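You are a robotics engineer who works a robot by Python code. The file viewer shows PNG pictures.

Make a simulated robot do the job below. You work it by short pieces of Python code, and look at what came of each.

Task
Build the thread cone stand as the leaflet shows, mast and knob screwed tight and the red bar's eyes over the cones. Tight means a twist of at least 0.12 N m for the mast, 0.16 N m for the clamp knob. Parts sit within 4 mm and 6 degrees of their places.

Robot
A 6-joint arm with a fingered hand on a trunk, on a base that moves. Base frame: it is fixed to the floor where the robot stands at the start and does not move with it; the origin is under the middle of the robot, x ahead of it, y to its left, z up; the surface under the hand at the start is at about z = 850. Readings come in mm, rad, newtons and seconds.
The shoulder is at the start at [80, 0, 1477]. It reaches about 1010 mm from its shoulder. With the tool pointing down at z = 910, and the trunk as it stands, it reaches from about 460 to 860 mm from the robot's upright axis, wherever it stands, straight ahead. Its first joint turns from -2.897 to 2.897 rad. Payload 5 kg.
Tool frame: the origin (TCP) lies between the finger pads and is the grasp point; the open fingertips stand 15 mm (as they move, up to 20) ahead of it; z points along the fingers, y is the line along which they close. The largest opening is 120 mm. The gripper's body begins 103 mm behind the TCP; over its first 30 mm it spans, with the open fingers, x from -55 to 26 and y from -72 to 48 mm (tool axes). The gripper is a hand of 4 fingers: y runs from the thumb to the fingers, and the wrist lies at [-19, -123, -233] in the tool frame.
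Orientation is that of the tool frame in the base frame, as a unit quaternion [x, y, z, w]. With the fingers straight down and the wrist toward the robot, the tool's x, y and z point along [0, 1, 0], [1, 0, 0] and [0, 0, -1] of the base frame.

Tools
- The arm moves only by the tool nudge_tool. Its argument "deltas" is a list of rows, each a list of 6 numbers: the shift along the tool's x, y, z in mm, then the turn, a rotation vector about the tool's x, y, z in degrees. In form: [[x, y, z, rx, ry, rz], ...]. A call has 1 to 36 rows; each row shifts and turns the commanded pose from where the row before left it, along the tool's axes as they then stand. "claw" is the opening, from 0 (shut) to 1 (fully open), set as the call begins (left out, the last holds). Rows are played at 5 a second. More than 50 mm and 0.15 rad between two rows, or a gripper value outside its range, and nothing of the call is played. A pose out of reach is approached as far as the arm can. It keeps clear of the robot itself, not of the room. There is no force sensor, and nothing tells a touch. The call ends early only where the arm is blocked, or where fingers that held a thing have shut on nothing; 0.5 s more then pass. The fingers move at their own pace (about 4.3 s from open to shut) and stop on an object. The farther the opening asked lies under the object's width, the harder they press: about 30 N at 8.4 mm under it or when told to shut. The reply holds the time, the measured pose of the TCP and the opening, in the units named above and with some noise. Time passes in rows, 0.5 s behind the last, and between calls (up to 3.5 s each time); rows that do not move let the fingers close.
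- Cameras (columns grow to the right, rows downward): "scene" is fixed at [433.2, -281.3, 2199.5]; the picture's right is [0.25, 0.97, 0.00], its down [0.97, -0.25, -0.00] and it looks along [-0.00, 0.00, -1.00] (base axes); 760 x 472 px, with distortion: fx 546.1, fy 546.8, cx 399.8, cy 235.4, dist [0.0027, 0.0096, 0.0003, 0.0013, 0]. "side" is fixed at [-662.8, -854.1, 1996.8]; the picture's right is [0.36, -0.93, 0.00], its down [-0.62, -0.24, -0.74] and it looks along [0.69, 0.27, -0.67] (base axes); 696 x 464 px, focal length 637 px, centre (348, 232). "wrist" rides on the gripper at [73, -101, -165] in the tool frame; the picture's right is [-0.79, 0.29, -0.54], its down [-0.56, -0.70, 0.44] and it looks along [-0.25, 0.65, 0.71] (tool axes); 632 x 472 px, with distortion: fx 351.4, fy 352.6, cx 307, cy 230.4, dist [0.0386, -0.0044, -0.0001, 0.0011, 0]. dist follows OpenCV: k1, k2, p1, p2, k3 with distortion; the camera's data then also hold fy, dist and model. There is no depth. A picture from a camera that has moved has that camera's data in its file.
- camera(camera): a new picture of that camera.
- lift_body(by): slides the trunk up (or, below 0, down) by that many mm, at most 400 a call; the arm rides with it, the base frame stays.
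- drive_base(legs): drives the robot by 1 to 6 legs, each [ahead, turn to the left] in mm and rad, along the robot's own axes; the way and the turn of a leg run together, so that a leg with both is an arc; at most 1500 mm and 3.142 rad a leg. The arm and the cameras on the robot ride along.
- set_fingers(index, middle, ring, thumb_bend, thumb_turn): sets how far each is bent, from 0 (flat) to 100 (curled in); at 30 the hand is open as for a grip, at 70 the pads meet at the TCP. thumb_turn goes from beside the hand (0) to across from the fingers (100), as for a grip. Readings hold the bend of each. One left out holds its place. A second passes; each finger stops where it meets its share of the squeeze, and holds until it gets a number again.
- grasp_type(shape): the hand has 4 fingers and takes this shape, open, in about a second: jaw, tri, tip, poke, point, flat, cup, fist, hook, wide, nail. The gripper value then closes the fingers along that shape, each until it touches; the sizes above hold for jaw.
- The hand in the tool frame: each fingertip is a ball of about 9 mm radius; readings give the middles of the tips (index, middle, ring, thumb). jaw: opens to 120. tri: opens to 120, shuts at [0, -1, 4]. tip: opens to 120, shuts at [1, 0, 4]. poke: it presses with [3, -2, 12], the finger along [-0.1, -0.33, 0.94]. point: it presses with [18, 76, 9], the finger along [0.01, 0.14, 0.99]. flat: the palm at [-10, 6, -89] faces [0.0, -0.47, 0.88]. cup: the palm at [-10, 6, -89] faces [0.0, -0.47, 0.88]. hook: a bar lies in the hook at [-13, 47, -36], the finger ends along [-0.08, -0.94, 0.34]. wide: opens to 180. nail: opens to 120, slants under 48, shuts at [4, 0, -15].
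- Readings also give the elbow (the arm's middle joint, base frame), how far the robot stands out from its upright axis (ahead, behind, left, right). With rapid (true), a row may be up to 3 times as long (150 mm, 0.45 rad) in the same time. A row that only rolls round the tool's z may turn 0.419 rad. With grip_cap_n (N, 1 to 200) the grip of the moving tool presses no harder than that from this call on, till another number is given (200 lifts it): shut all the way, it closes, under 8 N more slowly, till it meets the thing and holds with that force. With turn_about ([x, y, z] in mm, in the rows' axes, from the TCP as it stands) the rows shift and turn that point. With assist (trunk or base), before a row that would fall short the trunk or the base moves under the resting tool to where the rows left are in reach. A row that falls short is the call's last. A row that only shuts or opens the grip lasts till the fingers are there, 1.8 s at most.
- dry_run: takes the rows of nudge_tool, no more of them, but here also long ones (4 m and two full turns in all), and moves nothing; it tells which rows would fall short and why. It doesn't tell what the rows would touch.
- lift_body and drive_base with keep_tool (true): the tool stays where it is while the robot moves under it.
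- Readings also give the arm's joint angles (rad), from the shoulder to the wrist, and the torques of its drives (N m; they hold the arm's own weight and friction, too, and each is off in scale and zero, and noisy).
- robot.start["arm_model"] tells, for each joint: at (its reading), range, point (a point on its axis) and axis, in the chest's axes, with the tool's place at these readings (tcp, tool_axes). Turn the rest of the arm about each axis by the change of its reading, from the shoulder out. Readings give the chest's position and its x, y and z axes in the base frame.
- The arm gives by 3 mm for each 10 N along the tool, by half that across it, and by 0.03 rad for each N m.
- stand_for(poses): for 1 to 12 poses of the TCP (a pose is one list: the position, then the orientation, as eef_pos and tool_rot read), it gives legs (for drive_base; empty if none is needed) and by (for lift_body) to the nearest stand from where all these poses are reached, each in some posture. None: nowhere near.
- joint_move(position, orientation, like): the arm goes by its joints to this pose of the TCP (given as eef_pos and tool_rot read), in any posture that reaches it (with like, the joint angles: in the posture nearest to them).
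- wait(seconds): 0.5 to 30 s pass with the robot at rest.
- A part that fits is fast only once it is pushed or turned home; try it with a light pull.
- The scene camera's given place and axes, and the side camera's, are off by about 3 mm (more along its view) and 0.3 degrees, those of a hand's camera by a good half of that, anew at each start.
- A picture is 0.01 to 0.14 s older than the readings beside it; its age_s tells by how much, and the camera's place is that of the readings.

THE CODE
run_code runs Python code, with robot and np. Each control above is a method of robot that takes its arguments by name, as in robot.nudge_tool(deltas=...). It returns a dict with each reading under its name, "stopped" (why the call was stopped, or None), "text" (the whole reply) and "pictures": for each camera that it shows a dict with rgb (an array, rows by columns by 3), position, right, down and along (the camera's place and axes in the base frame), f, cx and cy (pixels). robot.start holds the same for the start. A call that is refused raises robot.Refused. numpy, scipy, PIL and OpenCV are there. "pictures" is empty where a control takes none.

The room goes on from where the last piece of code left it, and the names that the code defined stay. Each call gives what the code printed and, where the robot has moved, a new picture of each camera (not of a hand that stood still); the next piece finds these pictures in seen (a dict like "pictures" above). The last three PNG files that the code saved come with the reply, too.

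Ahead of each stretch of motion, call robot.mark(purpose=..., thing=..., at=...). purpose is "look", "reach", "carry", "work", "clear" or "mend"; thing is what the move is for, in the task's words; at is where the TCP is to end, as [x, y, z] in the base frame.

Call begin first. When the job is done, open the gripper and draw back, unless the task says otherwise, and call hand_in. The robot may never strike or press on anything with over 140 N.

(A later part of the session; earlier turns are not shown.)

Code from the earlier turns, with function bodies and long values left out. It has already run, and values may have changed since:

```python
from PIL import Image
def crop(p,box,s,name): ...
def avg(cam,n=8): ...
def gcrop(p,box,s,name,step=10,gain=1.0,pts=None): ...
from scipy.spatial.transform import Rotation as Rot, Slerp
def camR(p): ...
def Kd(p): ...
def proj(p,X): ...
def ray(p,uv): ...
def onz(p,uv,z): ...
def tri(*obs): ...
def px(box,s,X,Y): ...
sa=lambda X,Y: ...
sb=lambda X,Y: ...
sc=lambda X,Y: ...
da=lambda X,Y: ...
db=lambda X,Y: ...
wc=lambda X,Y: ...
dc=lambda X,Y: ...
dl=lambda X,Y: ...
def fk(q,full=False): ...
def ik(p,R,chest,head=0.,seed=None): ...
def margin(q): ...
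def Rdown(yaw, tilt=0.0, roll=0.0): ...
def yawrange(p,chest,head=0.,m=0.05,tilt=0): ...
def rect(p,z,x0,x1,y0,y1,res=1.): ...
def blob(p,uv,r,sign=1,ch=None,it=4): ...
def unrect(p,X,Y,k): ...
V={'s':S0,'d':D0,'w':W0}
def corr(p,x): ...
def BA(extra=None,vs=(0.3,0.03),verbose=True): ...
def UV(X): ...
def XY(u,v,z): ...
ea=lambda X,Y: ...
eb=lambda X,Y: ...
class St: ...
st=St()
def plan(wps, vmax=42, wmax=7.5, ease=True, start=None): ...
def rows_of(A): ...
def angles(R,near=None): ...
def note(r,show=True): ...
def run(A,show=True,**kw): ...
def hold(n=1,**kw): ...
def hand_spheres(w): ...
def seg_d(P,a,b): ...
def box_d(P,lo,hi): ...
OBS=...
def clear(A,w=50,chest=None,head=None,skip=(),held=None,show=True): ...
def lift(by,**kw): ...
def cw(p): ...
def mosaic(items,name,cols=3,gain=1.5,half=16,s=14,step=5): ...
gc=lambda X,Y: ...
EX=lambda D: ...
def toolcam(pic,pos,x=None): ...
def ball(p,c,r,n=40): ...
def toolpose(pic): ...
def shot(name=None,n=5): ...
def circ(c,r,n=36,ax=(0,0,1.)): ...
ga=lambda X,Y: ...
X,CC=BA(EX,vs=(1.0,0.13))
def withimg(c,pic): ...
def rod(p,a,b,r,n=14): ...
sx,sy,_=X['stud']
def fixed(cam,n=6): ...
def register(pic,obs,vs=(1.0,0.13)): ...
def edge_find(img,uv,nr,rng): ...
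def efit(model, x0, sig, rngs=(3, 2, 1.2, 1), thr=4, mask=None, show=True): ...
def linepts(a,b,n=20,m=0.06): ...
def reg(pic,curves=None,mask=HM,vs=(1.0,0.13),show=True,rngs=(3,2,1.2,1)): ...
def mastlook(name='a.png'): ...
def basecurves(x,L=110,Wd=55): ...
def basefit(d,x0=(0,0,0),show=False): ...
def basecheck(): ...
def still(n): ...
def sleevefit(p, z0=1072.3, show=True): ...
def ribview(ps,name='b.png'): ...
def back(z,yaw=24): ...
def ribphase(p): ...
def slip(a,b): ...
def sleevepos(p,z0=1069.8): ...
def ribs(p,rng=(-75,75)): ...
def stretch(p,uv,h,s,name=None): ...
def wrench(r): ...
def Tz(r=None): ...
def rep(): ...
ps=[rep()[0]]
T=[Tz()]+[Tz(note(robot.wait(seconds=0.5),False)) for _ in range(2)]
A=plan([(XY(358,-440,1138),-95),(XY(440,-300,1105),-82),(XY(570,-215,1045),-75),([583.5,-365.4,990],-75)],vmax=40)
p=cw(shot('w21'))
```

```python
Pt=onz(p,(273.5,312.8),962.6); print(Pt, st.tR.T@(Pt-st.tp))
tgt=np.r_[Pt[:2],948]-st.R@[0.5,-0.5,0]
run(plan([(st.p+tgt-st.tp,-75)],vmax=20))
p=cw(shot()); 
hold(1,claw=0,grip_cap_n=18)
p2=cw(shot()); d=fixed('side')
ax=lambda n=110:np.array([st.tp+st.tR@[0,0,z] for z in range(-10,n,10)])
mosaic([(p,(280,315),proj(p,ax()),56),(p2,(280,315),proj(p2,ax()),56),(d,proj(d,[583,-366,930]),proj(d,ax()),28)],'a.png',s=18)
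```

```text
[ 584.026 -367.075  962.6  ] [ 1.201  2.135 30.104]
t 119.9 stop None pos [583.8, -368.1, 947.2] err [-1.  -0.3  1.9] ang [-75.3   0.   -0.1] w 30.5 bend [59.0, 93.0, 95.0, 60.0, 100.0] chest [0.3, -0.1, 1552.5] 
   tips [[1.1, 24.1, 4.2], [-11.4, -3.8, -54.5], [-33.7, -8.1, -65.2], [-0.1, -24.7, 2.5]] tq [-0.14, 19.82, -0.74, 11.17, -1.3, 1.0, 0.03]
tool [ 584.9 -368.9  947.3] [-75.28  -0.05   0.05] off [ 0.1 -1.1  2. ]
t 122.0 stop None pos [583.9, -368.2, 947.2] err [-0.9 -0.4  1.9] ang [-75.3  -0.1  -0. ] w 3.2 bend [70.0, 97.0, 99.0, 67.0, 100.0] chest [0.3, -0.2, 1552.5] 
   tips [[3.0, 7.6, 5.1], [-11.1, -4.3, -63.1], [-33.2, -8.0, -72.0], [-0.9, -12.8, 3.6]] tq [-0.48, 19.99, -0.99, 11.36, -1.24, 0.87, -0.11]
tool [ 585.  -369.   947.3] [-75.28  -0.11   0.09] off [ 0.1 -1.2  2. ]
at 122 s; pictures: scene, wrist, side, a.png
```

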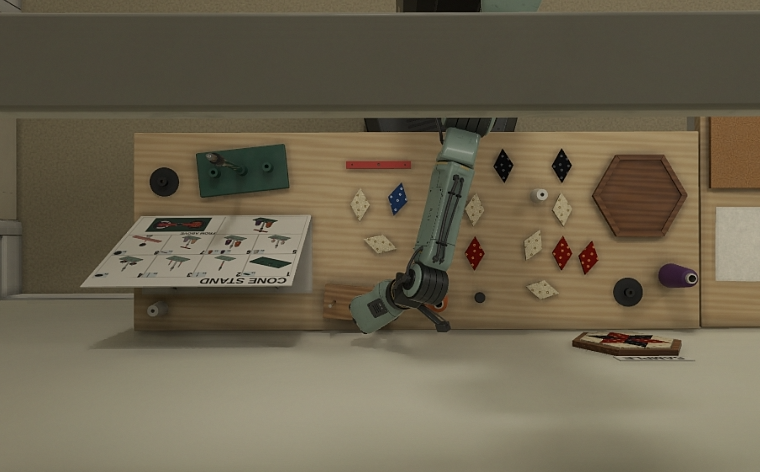

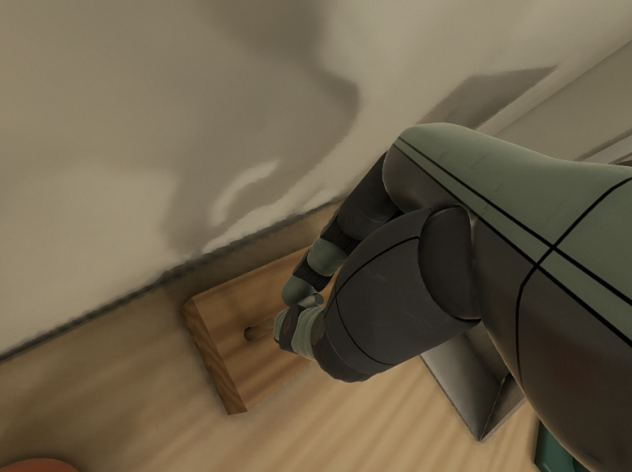

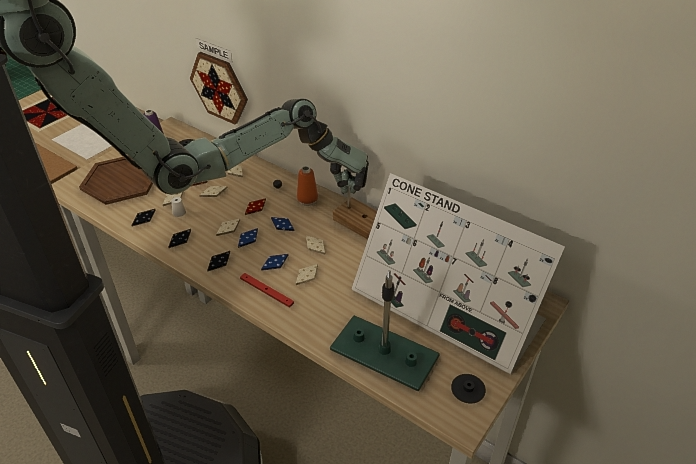

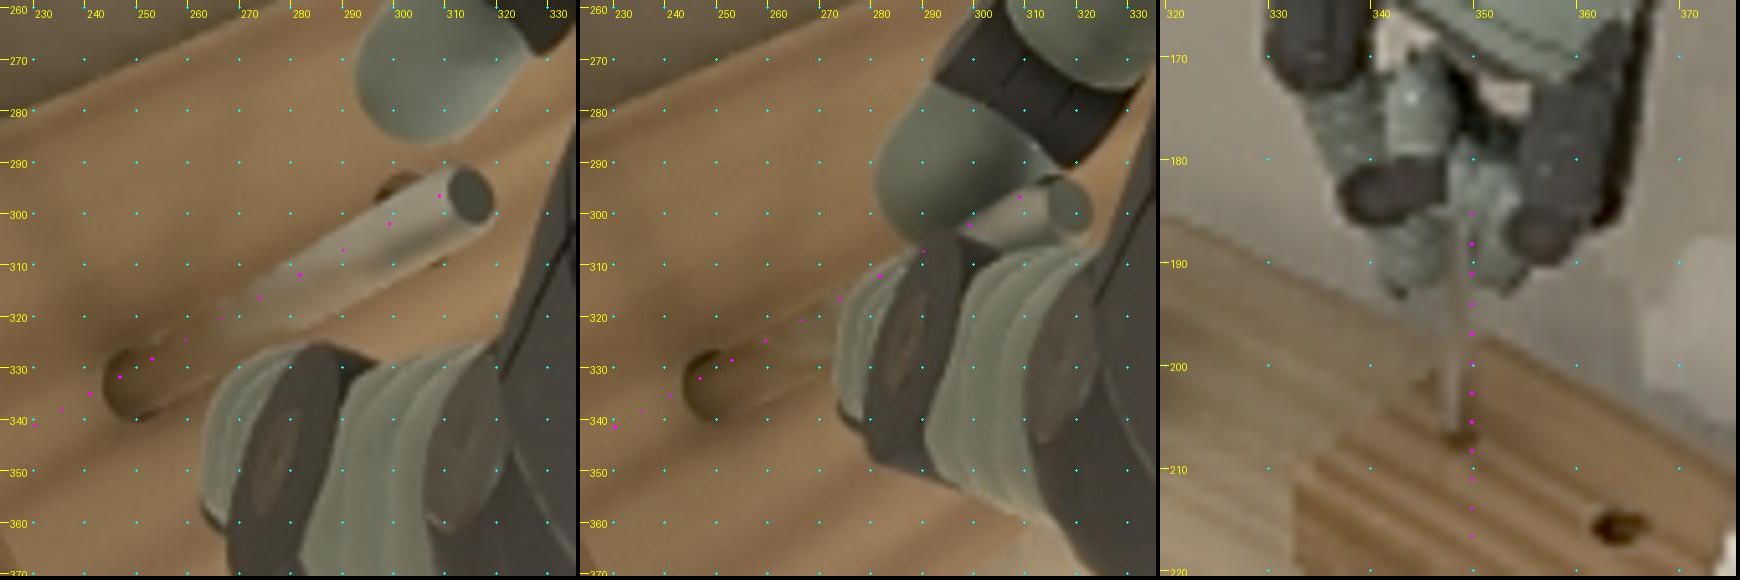

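```python
robot.mark(purpose='carry',thing='first pin',at=[188,-544.6,950])
OBS.pop('pinL')
run(plan([(st.p+[-0.3,1,45],-75)],vmax=15))
pA=cw(shot('w22')); dA=fixed('side',8); tA=(st.tp.copy(),st.tR.copy())
mosaic([(pA,(275,318),proj(pA,ax()),56),(dA,proj(dA,[583,-366,945]),proj(dA,ax()),24)],'a.png',s=24)
```

```text
t 123.5 stop None pos [584.4, -366.7, 993.1] err [-0.1  0.1  2.8] ang [-75.3  -0.1  -0. ] w 2.5 bend [70.0, 100.0, 100.0, 68.0, 100.0] chest [0.5, -0.3, 1552.5] 
   tips [[3.3, 8.1, 4.5], [-10.4, -2.8, -68.5], [-33.0, -4.7, -77.7], [-0.9, -12.8, 3.6]] tq [-0.22, 20.35, -0.68, 12.09, -1.16, 0.97, -0.09]
tool [ 585.8 -367.8  993. ] [-75.19  -0.08   0.06] off [ 1.2 -1.   2.7]
at 123 s; pictures: scene, wrist, side, a.png
```

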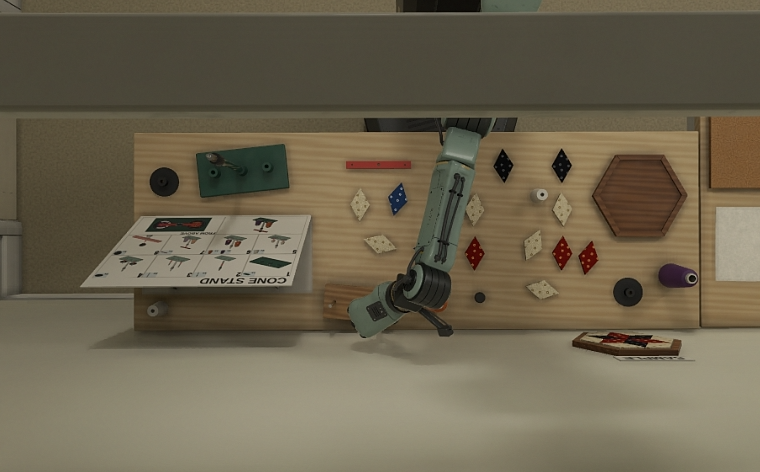

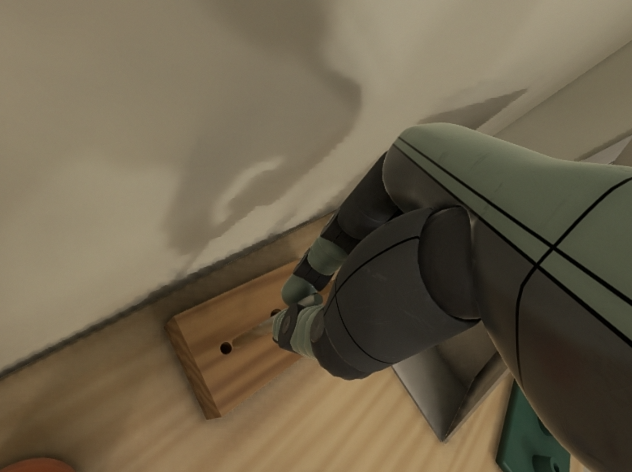

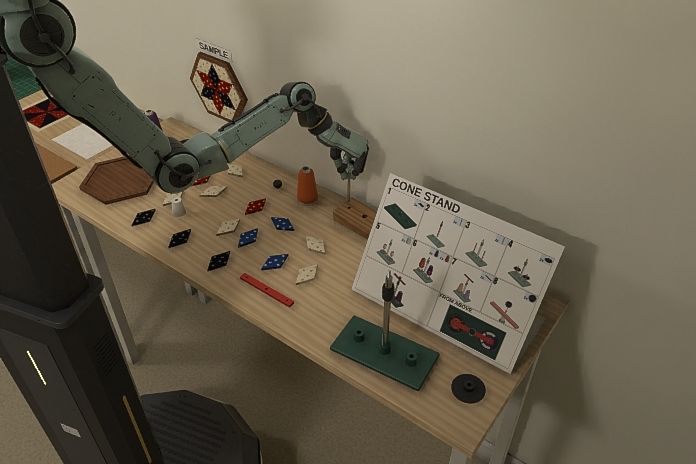

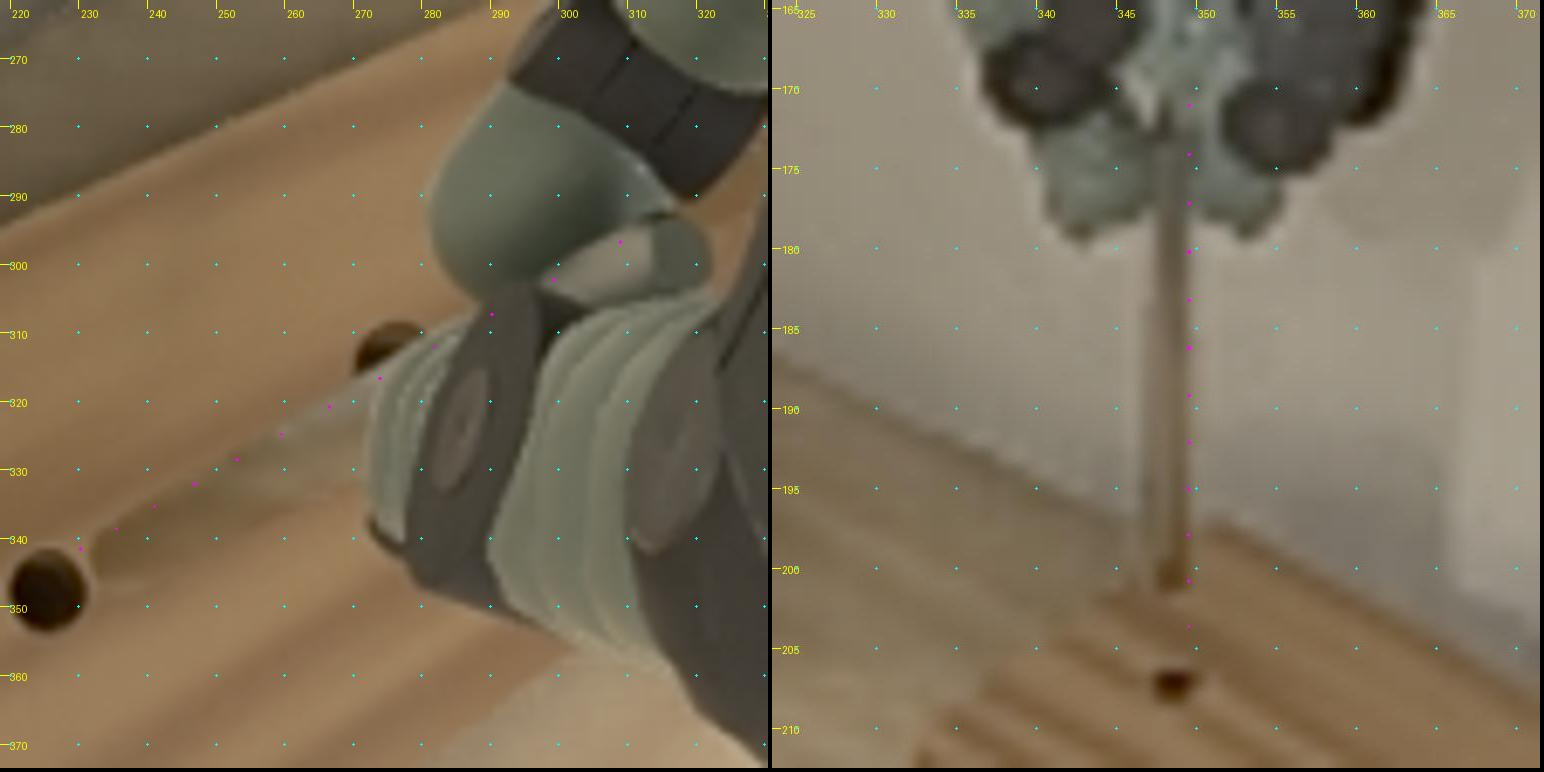

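```python
heldpin=np.array([[0,-2,z,4] for z in range(0,91,15)],float)
for k in ('sockL','sockR','stud'): print(X[k])
Rg=Rdown(-185); tg=np.r_[X['sockL'][:2],994]-Rg@[-1,-3,0]
A=plan([(XY(560,-210,1003),-80),(XY(410,-300,1000),-125),(XY(335,-420,995),-168),(tg,-185)]); o=clear(A,w=8,held=heldpin)
print(robot.dry_run(deltas=rows_of(A))['text'])
def ok(o,m=12,jm=0.04): return o['jm'][0]>jm and all(v[0]>m for k,v in o.items() if k!='jm')
if ok(o):
    run(A)
    pB=reg(shot()); dB=fixed('side',8); sB=fixed('scene',8)
    c=X['sockL']; pts=lambda q:np.vstack([rod(q,c+[0,0,pB['tp'][2]-90-c[2]],c+[0,0,pB['tp'][2]+15-c[2]],4,20),proj(q,circ(c,5.1,12))])
    mosaic([(pB,(262,325),pts(pB),64),(dB,proj(dB,c+[0,0,50]),pts(dB),24),(sB,proj(sB,c+[0,0,50]),pts(sB),24)],'a.png',s=20)
```

```text
[ 188.043 -544.638  882.256]
[ 168.453 -673.35   882.25 ]
[ 178.343 -609.018  893.223]
19 rows {'jm': (0.04, 16, 4), 'wall': (38.42, 0, 7), 'table': (47.59, 0, 26), 'pinR': (69.42, 0, 6), 'mast': (27.08, 18, 12), 'sleeve': (29.87, 18, 12)}
every row is in reach
fingertips at the last pose, as now bent (base frame): [[175.0, -548.0, 991.0], [188.0, -535.0, 1065.0], [192.0, -513.0, 1074.0], [197.0, -545.0, 993.0]]
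at 123 s; pictures: scene, wrist, side
```

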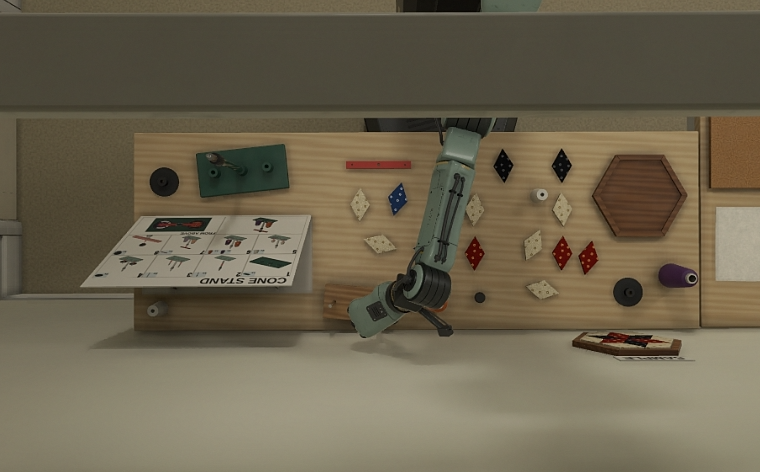

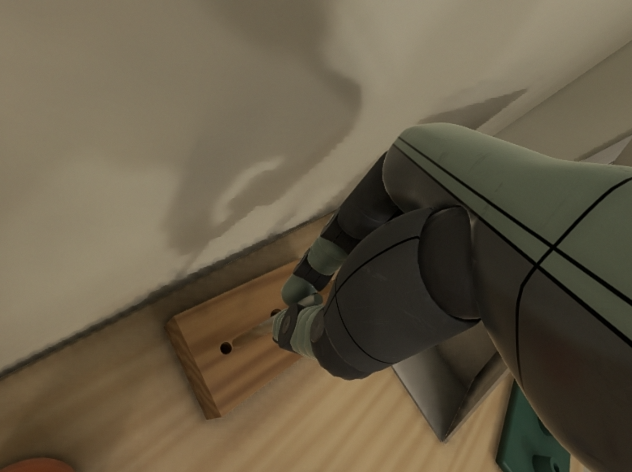

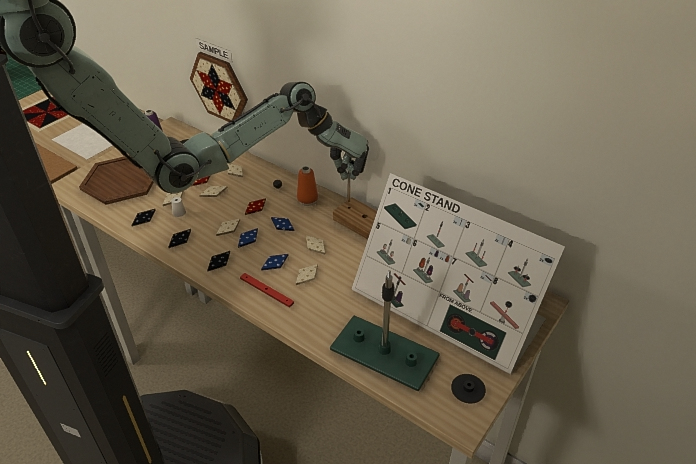

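```python
Rg=Rdown(-178); tg=np.r_[X['sockL'][:2],992]-Rg@[-1,-3,0]
A=plan([(XY(560,-210,1000),-80),(XY(410,-300,995),-122),(XY(335,-420,992),-160),(tg,-178)]); o=clear(A,w=8,held=heldpin)
def pinlook(c,L=90):
    pB=reg(shot()); dB=fixed('side',8); sB=fixed('scene',8)
    pts=lambda q:np.vstack([rod(q,c+[0,0,pB['tp'][2]-L-c[2]],c+[0,0,pB['tp'][2]+105-L-c[2]],4,20),proj(q,circ(c,5.1,12))])
    mosaic([(pB,(268,325),pts(pB),60),(dB,proj(dB,c+[0,0,50]),pts(dB),22),(sB,proj(sB,c+[0,0,50]),pts(sB),22)],'a.png',s=20,gain=1.7)
    return pB,dB,sB
if ok(o):
    run(A); pB,dB,sB=pinlook(X['sockL'])
```

```text
18 rows {'jm': (0.09, 16, 4), 'wall': (38.54, 0, 7), 'table': (46.0, 14, 26), 'pinR': (69.13, 0, 6), 'mast': (24.81, 17, 12), 'sleeve': (26.92, 17, 12)}
t 126.6 stop stopped in row 14: the held thing left the tool; the commanded pose is now the measured one pos [235.1, -468.5, 993.3] err [50.  77.2  1.3] ang [-152.4    0.1   -0.3] w 0.0 bend [69.0, 93.0, 95.0, 70.0, 100.0] chest [-0.1, -2.0, 1551.3] 
   tips [[2.7, 2.7, 3.9], [-10.9, -4.1, -55.7], [-32.7, -8.4, -65.7], [-2.2, -11.0, 4.0]] tq [-0.79, 16.16, -0.49, 9.98, -1.57, 0.32, -0.12]
clock: 126.6
eef_pos: [235.1, -468.5, 993.3]
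tool_rot: [0.855, -0.518, -0.002, -0.002]
gripper_width: 0.0
shape: tip
bend: [69.0, 93.0, 95.0, 70.0, 100.0]
fingertips: [[2.7, 2.7, 3.9], [-10.9, -4.1, -55.7], [-32.7, -8.4, -65.7], [-2.2, -11.0, 4.0]]
joint angles: [0.997, 0.237, 0.0, 1.628, -0.675, -1.864, 1.461]
joint torques: [-0.79, 16.16, -0.49, 9.98, -1.57, 0.32, -0.12]
elbow: [155.4, -111.5, 1166.7]
joints allow a turn about the tool's z of: [0.175, -3.142]
trunk travel left (down, up): [-831.0, 9.0]
robot x, y, heading: [3.5, -1.0, 0.004]
stands out: [400.0, 296.0, 338.0, 516.0]
chest position: [-0.1, -2.0, 1551.3]
chest axes: [[1.0, 0.0, -0.0001], [0.0, 1.0, 0.0011], [0.0001, -0.0011, 1.0]]
stopped in row 14: the held thing left the tool; the commanded pose is now the measured one
Traceback (most recent call last):
  File "code50", line 10, in <module>
    run(A); pB,dB,sB=pinlook(X['sockL'])
    ~~~^^^
  File "code9", line 43, in run
    if r['stopped']: print(r['text']); raise RuntimeError('stopped')
                                       ^^^^^^^^^^^^^^^^^^^^^^^^^^^^^
RuntimeError: stopped
at 127 s; pictures: scene, wrist, side
```

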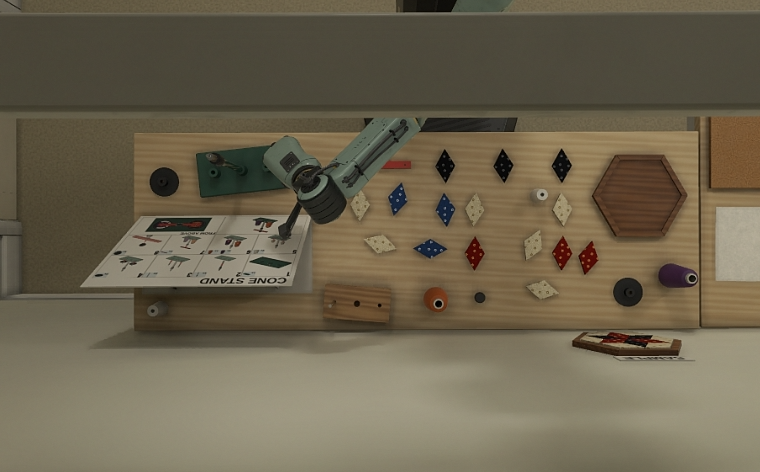

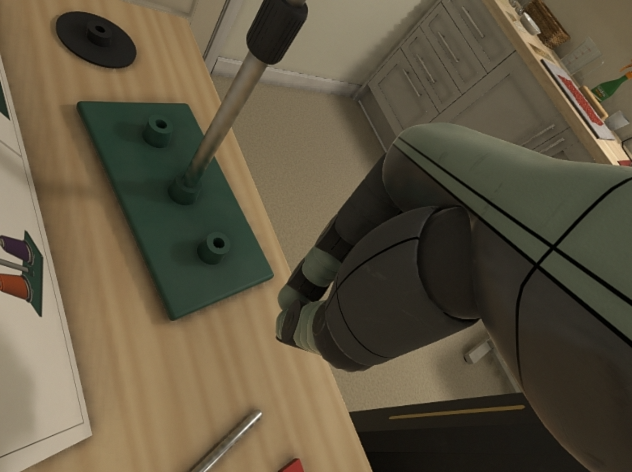

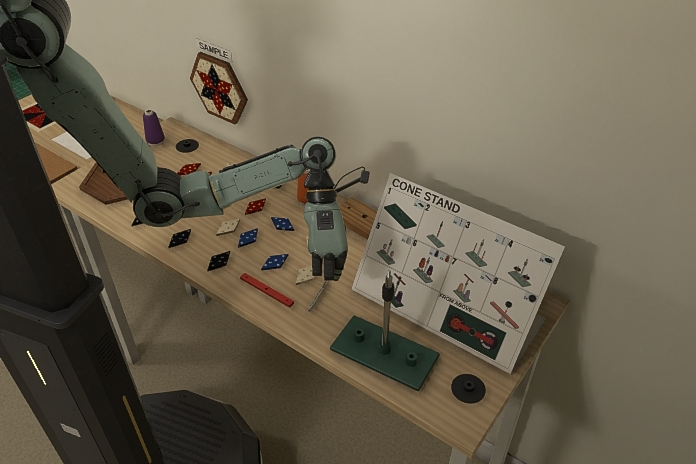

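```python
def sync():
    r=st.last; shot(); pm=np.array(r['eef_pos']); am=angles(Rot.from_quat(r['tool_rot']).as_matrix())
    st.p=(pm+st.tp)/2; st.a=(am+angles(st.tR))/2; st.R=Rdown(*st.a); print(st.p,st.a)
sync()
pF=reg(st.pic); V['w23']=st.pic; dF=fixed('side',8); sF=fixed('scene',8)
gcrop(pF,(120,340,380,472),5,'a.png',gain=1.5)
gcrop(dF,(230,230,370,340),9,'b.png',gain=1.5)
Image.fromarray(np.clip(abs(dF['rgb'].astype(int)-dA['rgb'])*4,0,255).astype(np.uint8)).save('c.png')
```

```text
tool [ 236.4 -469.4  994.4] [-152.51   -0.09   -0.27] off [51.3 76.4  2.4]
[ 235.729 -468.929  993.847] [-152.462   -0.005   -0.291]
fit [ 0.65 -0.4   0.99  0.01  0.06 -0.01] sd [0.54 0.57 0.48 0.1  0.1  0.05] n 140 med 0.1
   tool [ 234.96 -469.28  994.35] [-152.52   -0.12   -0.32]
at 128 s; pictures: a.png, b.png, c.png
```

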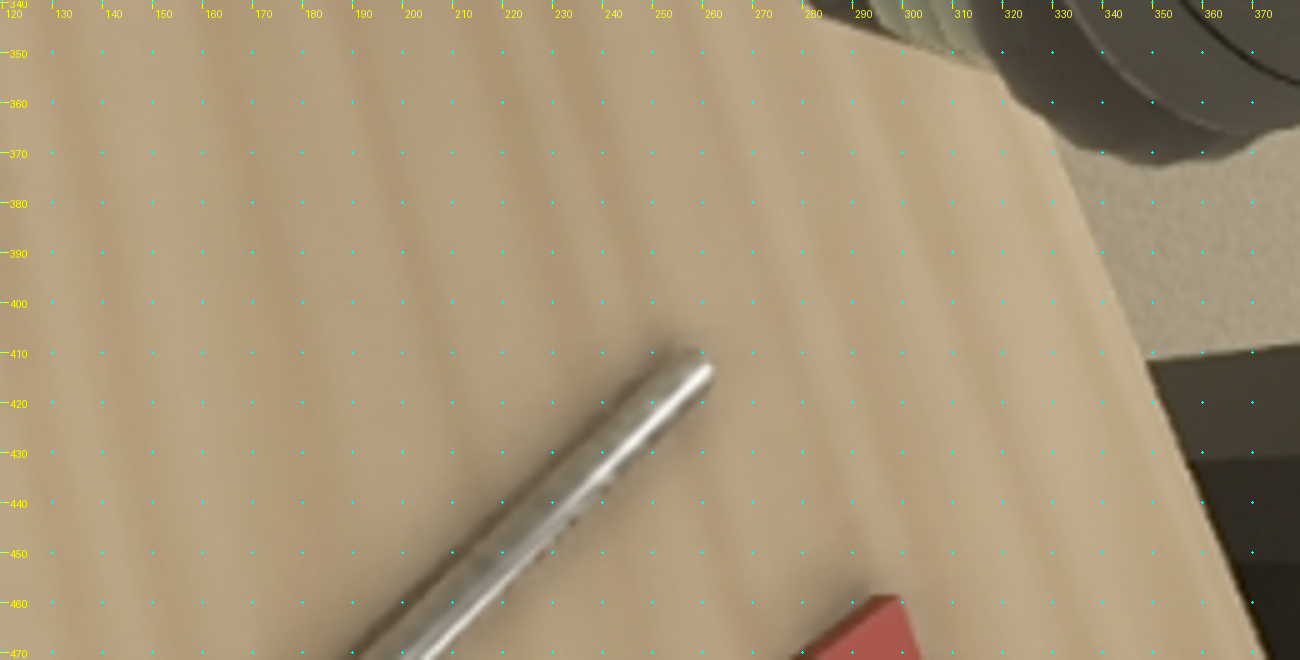

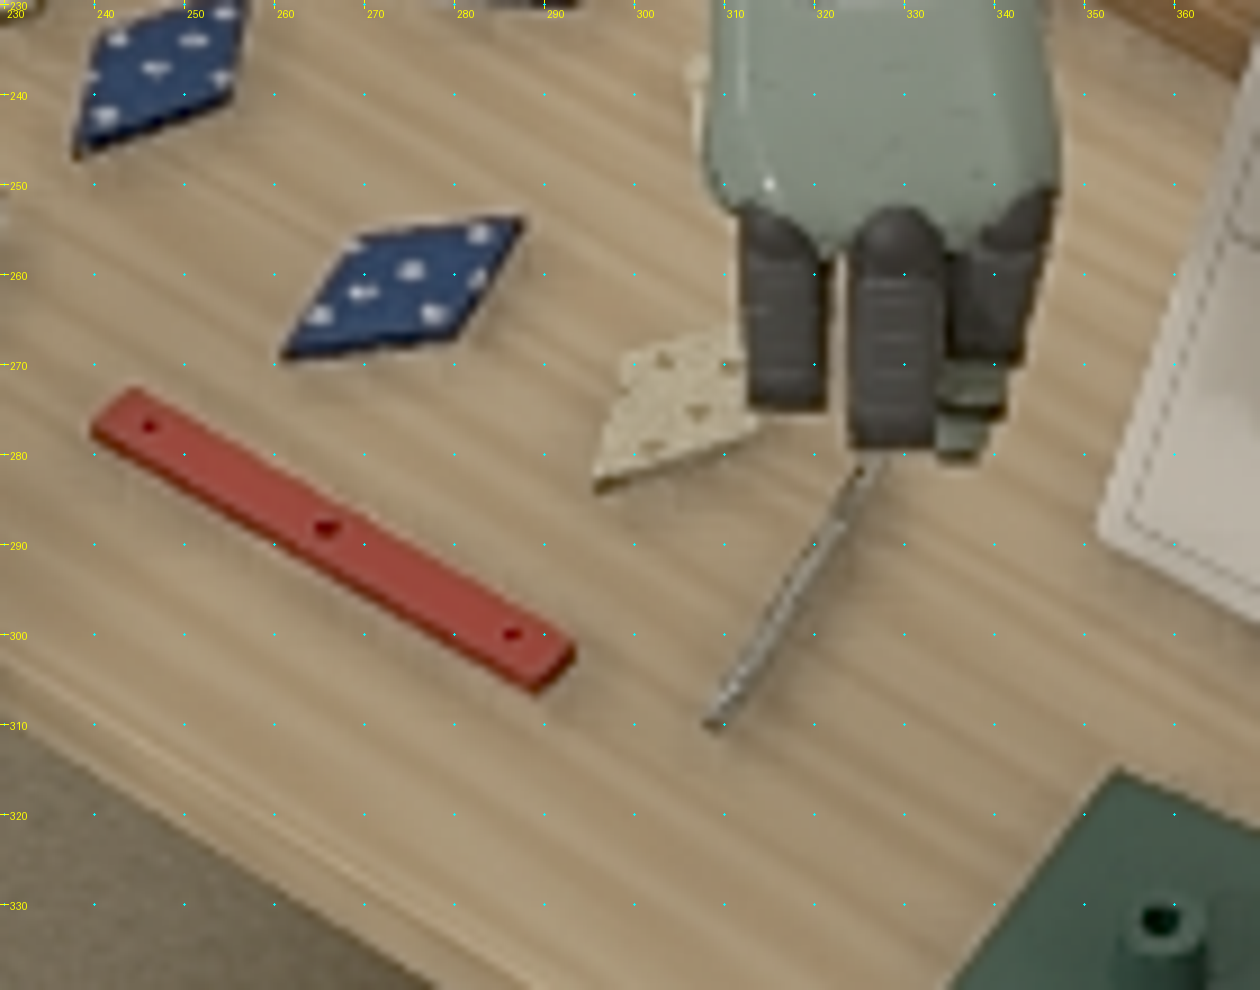

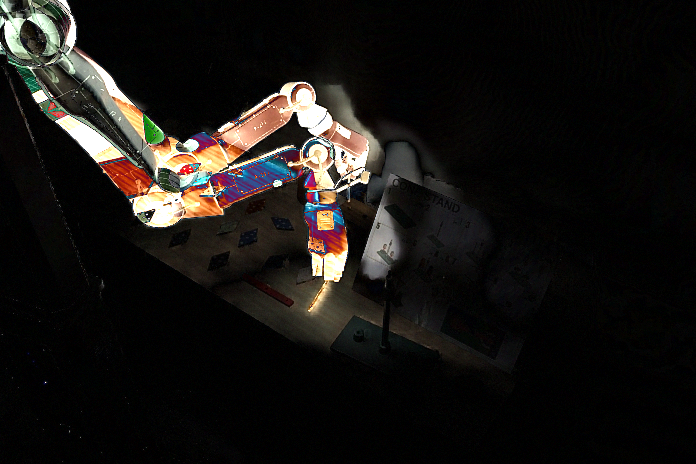

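```python
fa=lambda X,Y:px((120,340),5,X,Y); fb=lambda X,Y:px((230,230),9,X,Y)
print(tri((pF,fa(702,361)),(dF,fb(713,723))))
E1=onz(dF,fb(713,723),856); E2=onz(dF,fb(874,455),856); print(E1,E2,onz(pF,fa(702,361),856),onz(pF,fa(396,658),856))
dd=(E2-E1)/np.linalg.norm(E2-E1); print(np.degrees(np.arctan2(dd[1],dd[0])),np.linalg.norm(E2-E1))
print('bar corner top',tri((pF,fa(899,596)),(dF,fb(534,683))))
G=E1+62*dd; yw=np.degrees(np.arctan2(dd[1],dd[0]))-90
clear(np.array([np.r_[G[:2],850,yw,0,0],np.r_[G[:2],950,yw,0,0]]),w=20)
for y in (-125,-140,-155):
    clear(np.array([np.r_[X['sockL'][:2],930,y,0,90],np.r_[X['sockL'][:2],960,y,0,90]]),w=8)
    print(ik(np.r_[X['sockL'][:2],930],Rdown(y,0,90),st.chest)[0])
```

```text
(array([ 227.259, -405.126,  855.244]), [array([-0.01, -0.01]), array([-0., -0.])])
[ 226.668 -405.437  856.   ] [ 331.176 -407.001  856.   ] [ 227.581 -405.315  856.   ] [ 287.285 -407.208  856.   ]
-0.8574161434484097 104.52001807892968
bar corner top (array([ 221.181, -355.865,  857.324]), [array([-0.48, -0.55]), array([-0.2 , -0.12])])
2 rows {'jm': (0.67, 1, 2), 'table': (-10.0, 0, 0), 'leaf': (26.18, 0, 4)}
2 rows {'jm': (0.27, 0, 3), 'table': (17.15, 0, 13), 'mast': (34.76, 1, 0), 'sleeve': (62.59, 1, 4)}
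[ 1.61   0.056  0.     0.864  2.595 -0.727 -1.144]
2 rows {'jm': (-0.06, 0, 3), 'table': (8.02, 0, 17), 'mast': (35.78, 1, 0), 'sleeve': (65.37, 1, 0)}
[ 1.388  0.005  0.     0.927 -2.925 -0.651 -1.744]
2 rows {'jm': (0.59, 0, 3), 'table': (1.0, 0, 17), 'mast': (37.85, 0, 0), 'sleeve': (66.62, 1, 0)}
[ 1.162  0.045  0.     0.878 -2.274 -0.863 -2.225]
at 128 s; pictures: none, as the robot has not moved
```

```python
for y in (-10,0,10,20):
    clear(np.array([np.r_[X['sockL'][:2],930,y,0,-90],np.r_[X['sockL'][:2],965,y,0,-90]]),w=8)
    print(ik(np.r_[X['sockL'][:2],930],Rdown(y,0,-90),st.chest)[0])
A=plan([([262,-420,960],(-55,0,-35)),([215,-500,975],(-5,0,-82)),(np.r_[X['sockL'][:2]+[2,-15],965],(5,0,-90))],start=np.r_[280,-406,900,-91.3,0,0])
clear(A,w=8)
for a in A[::2]: print(a.round(0),ik(a[:3],Rdown(*a[3:]),st.chest)[0])
```

```text
2 rows {'jm': (0.42, 0, 3), 'table': (3.43, 0, 18), 'mast': (44.65, 0, 0), 'sleeve': (53.73, 1, 2)}
[ 1.476 -0.068  0.     1.152  2.44  -0.606  2.178]
2 rows {'jm': (0.4, 1, 5), 'table': (28.63, 0, 18), 'mast': (44.97, 1, 3), 'sleeve': (55.65, 1, 2)}
[ 1.618 -0.025  0.     1.106  2.086 -0.824  2.446]
2 rows {'jm': (0.3, 1, 5), 'table': (46.0, 0, 12), 'mast': (42.72, 0, 3), 'sleeve': (57.47, 1, 2)}
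[ 1.728  0.051  0.     1.018  1.884 -1.059  2.557]
2 rows {'jm': (0.27, 1, 5), 'table': (46.0, 0, 12), 'mast': (40.63, 0, 3), 'sleeve': (59.16, 1, 2)}
[ 1.804  0.16   0.     0.876  1.751 -1.277  2.581]
20 rows {'jm': (-0.06, 15, 5), 'table': (38.6, 0, 0), 'leaf': (60.49, 0, 4), 'mast': (28.77, 19, 3), 'sleeve': (45.29, 19, 2)}
[ 279. -406.  906.  -89.    0.   -3.] [ 0.983 -0.104  0.     1.78  -0.395 -1.156  0.615]
[ 275. -408.  928.  -78.    0.  -12.] [ 0.947 -0.087  0.     1.822 -0.445 -1.22   0.393]
[ 270. -413.  946.  -68.    0.  -22.] [ 0.91  -0.091  0.     1.854 -0.511 -1.219  0.19 ]
[ 264. -418.  958.  -58.    0.  -32.] [ 0.882 -0.122  0.     1.873 -0.581 -1.145  0.011]
[ 257. -426.  964.  -47.    0.  -42.] [ 0.873 -0.175  0.     1.875 -0.652 -0.996 -0.143]
[ 250. -437.  968.  -37.    0.  -52.] [ 0.904 -0.235  0.     1.86  -0.714 -0.775 -0.286]
[ 241. -451.  971.  -27.    0.  -62.] [ 1.    -0.288  0.     1.818 -0.731 -0.47  -0.46 ]
[ 230. -471.  974.  -16.    0.  -72.] [ 1.182 -0.304  0.     1.732 -0.035 -0.108 -1.341]
[ 216. -498.  975.   -6.    0.  -81.] [ 1.43  -0.244  0.     1.576  1.817 -0.422  2.911]
[ 194. -549.  967.    4.    0.  -89.] [ 1.64  -0.054  0.     1.279  1.884 -0.828  2.691]
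at 128 s; pictures: none, as the robot has not moved
```

```python
robot.mark(purpose='mend',thing='first pin',at=[277,-406,850])
note(robot.grasp_type(shape='nail'))
G=np.array([277.0,-406.5,855.3])
A=plan([([262,-425,950],-115),([G[0]-4,G[1],885],-91.3)],vmax=14,wmax=4.5); o=clear(A,w=80)
run(A,claw=20/120)
p=cw(shot('w24')); d=fixed('side')
t=np.array(st.last['fingertips'])@st.tR.T+st.tp
pts=lambda q:np.vstack([rod(q,[227.3,-405.2,855.3],[332,-407.6,855.3],4),ball(q,t[0],9),ball(q,t[3],9)])
mosaic([(p,(285,310),pts(p),90),(d,proj(d,G+[0,0,30]),pts(d),30)],'a.png',s=26)
```

```text
t 128.6 stop None pos [235.4, -467.6, 993.3] err [-0.3  1.3 -0.5] ang [-152.4   -0.    -0.3] w 111.7 bend [32.0, 93.0, 95.0, 32.0, 97.0] chest [-1.2, 0.5, 1552.9] 
   tips [[1.1, 63.6, 4.7], [-10.9, -4.1, -55.7], [-33.4, -8.3, -66.1], [0.3, -66.8, 3.6]] tq [-0.5, 16.51, -0.41, 9.85, -1.58, 0.28, -0.04]
16 rows {'jm': (0.16, 0, 4), 'table': (18.0, 15, 0), 'leaf': (44.47, 15, 0)}
t 132.6 stop None pos [270.9, -406.4, 884.9] err [-2.1  0.1 -0.1] ang [-91.1   0.    0. ] w 19.3 bend [72.0, 93.0, 95.0, 48.0, 100.0] chest [-1.2, 0.4, 1553.0] 
   tips [[5.2, 18.4, -15.3], [-11.1, -3.6, -55.6], [-33.4, -8.3, -64.8], [3.7, -19.9, -16.7]] tq [0.1, 10.18, -1.3, 11.02, -0.96, 1.06, -0.13]
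tool [ 272.  -405.6  884.4] [-91.14  -0.03   0.  ] off [-1.   0.9 -0.6]
at 133 s; pictures: scene, wrist, side, a.png
```

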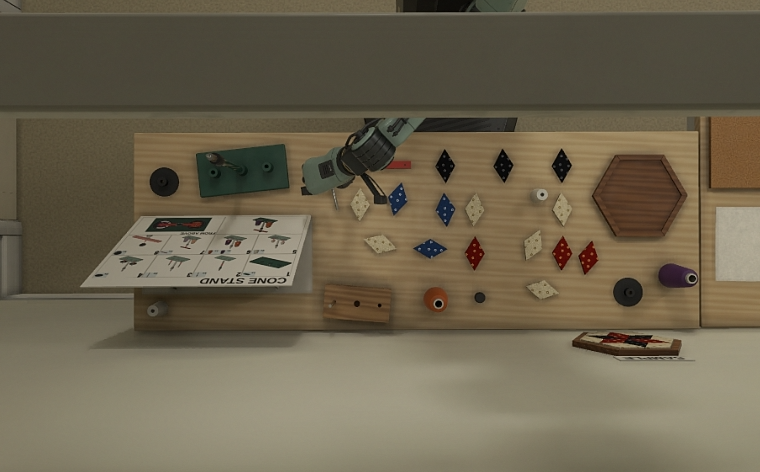

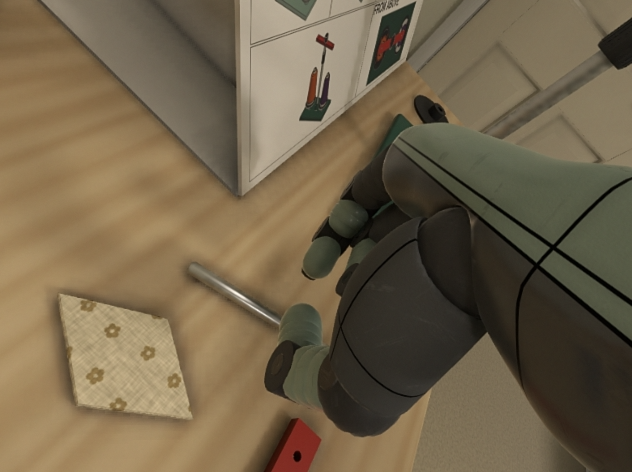

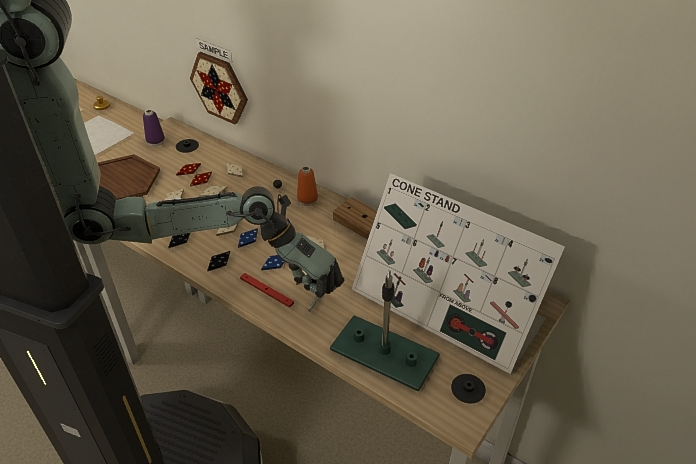

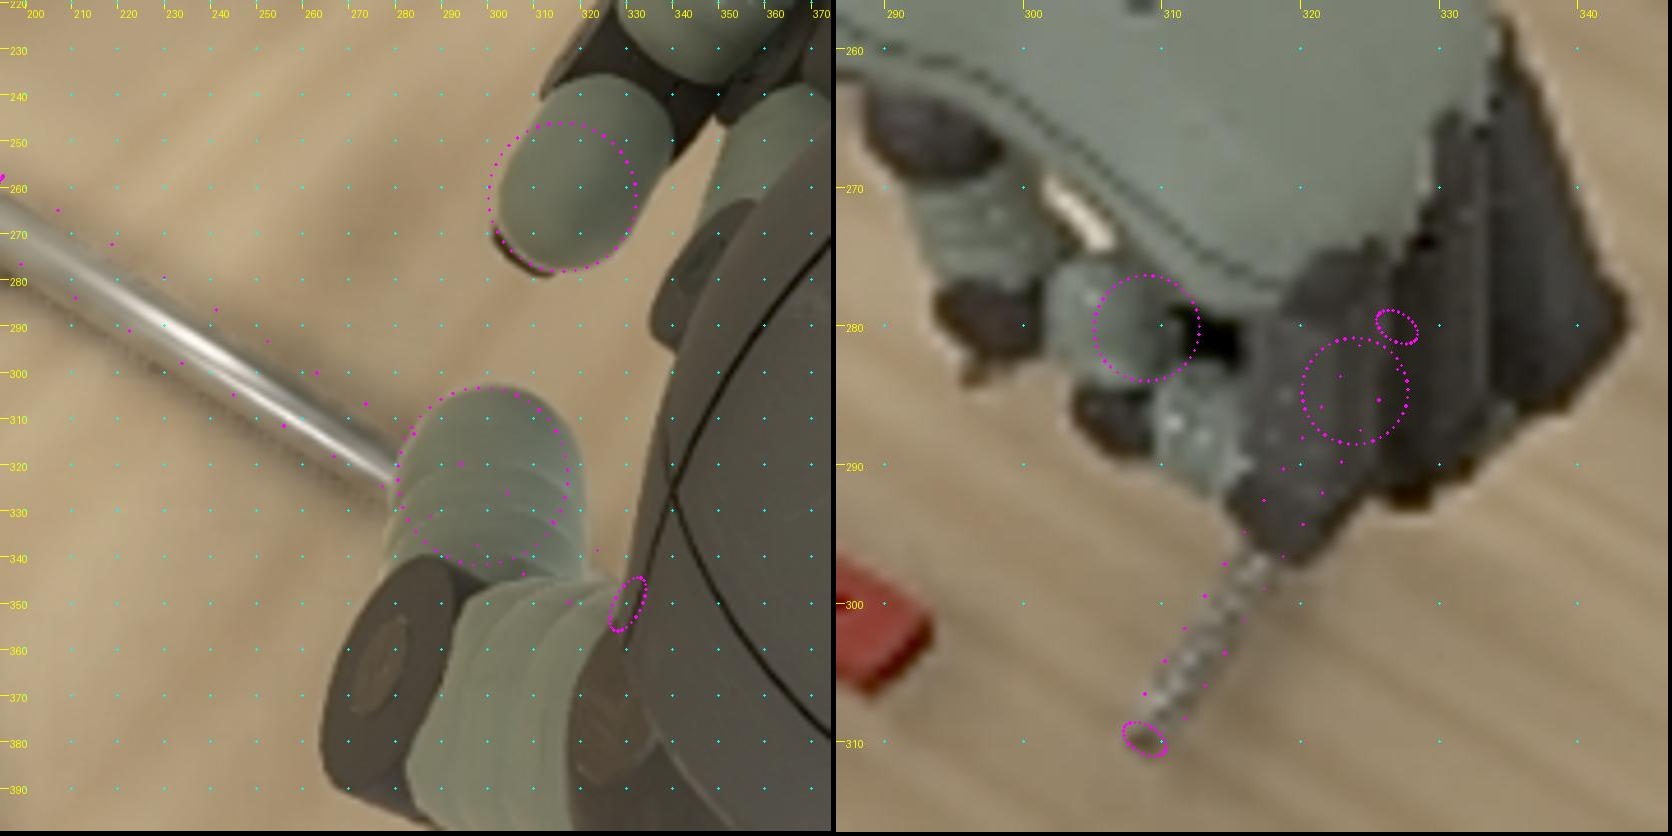

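```python
print(onz(p,(191.5,268),855.3),onz(p,(270,313),855.3))
run(plan([(st.p+[0,-1.2,847.5-885],-91.3)],vmax=14))
run(plan([(st.p+[0,0,-3.5],-91.3)],vmax=2,ease=False))
p=cw(shot()); d=fixed('side')
t=np.array(st.last['fingertips'])@st.tR.T+st.tp; print(t)
mosaic([(p,(285,300),pts(p),90),(d,proj(d,G+[0,0,20]),pts(d),30)],'a.png',s=26)
```

```text
[ 330.417 -405.282  855.3  ] [ 275.64 -405.98  855.3 ]
t 133.8 stop None pos [271.7, -406.4, 847.8] err [-1.3  1.3  0.3] ang [-91.1   0.1  -0. ] w 19.3 bend [72.0, 93.0, 95.0, 48.0, 100.0] chest [-1.1, 0.4, 1552.9] 
   tips [[5.2, 18.4, -15.3], [-11.1, -3.6, -55.6], [-33.4, -8.3, -64.8], [3.7, -19.9, -16.7]] tq [-0.15, 10.12, -0.35, 11.47, -0.96, 1.09, -0.05]
t 134.6 stop None pos [272.7, -407.8, 844.5] err [-0.3 -0.1  0.5] ang [-91.1   0.    0. ] w 19.3 bend [72.0, 93.0, 95.0, 48.0, 100.0] chest [-1.2, 0.5, 1552.9] 
   tips [[5.2, 18.4, -15.3], [-11.1, -3.6, -55.6], [-33.4, -8.3, -64.8], [3.7, -19.9, -16.7]] tq [0.07, 10.02, -0.32, 11.44, -1.04, 1.18, -0.08]
tool [ 274.1 -409.2  844.7] [-91.17  -0.03   0.01] off [ 1.1 -1.5  0.7]
[[ 278.904 -427.702  859.962]
 [ 263.051 -405.35   900.247]
 [ 240.85  -400.191  909.441]
 [ 278.185 -389.379  861.339]]
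at 135 s; pictures: scene, wrist, side, a.png
```

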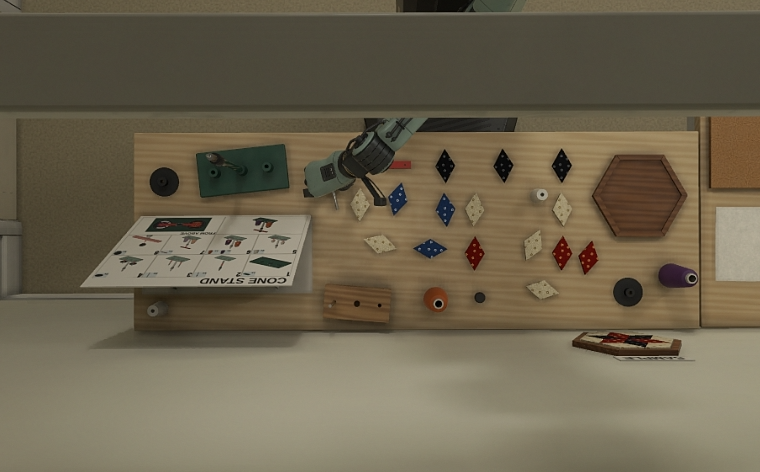

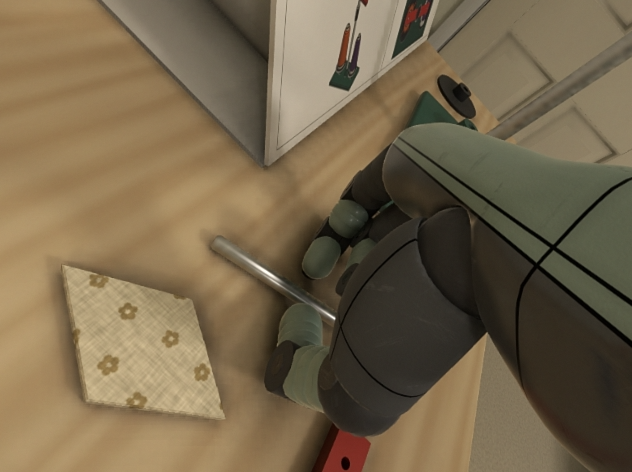

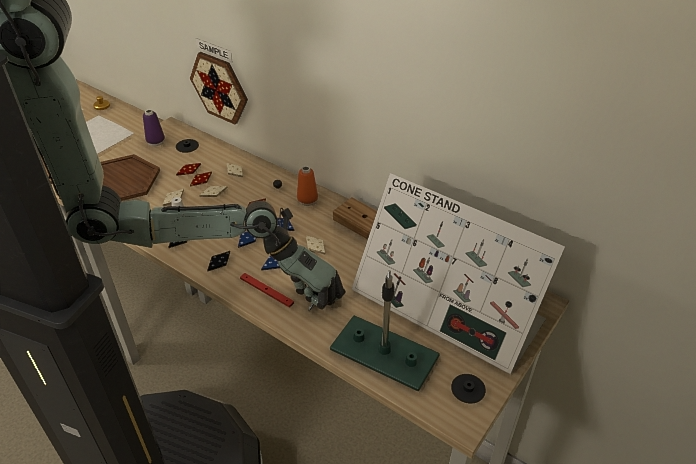

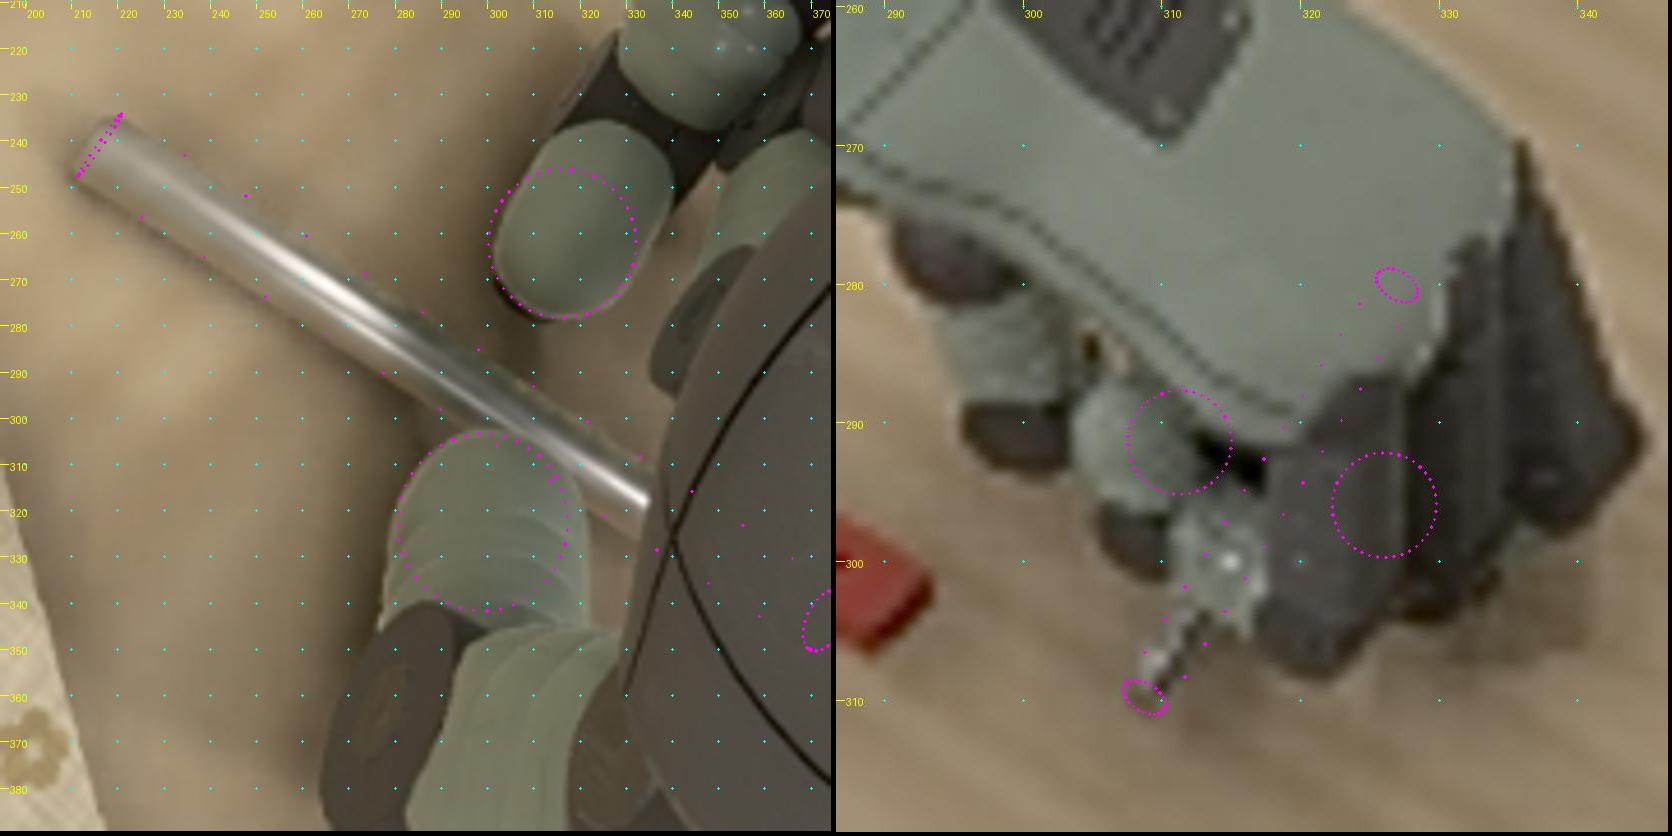

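```python
run(plan([(st.p+[0,1.2,-2.5],-91.3)],vmax=2,ease=False))
p=cw(shot())
```

```text
t 135.3 stop None pos [273.0, -405.9, 843.1] err [0.  0.6 1.6] ang [-91.1  -0.1   0.1] w 20.8 bend [73.0, 93.0, 95.0, 48.0, 100.0] chest [-1.4, 0.7, 1553.0] 
   tips [[3.6, 18.8, -15.7], [-11.1, -3.6, -55.6], [-33.4, -8.3, -64.8], [3.7, -19.9, -16.7]] tq [-0.37, 7.55, -0.72, 9.58, -0.79, 0.52, -0.18]
tool [ 273.6 -407.3  843.3] [-91.23  -0.28   0.1 ] off [ 0.6 -0.8  1.8]
at 135 s; pictures: scene, wrist, side
```

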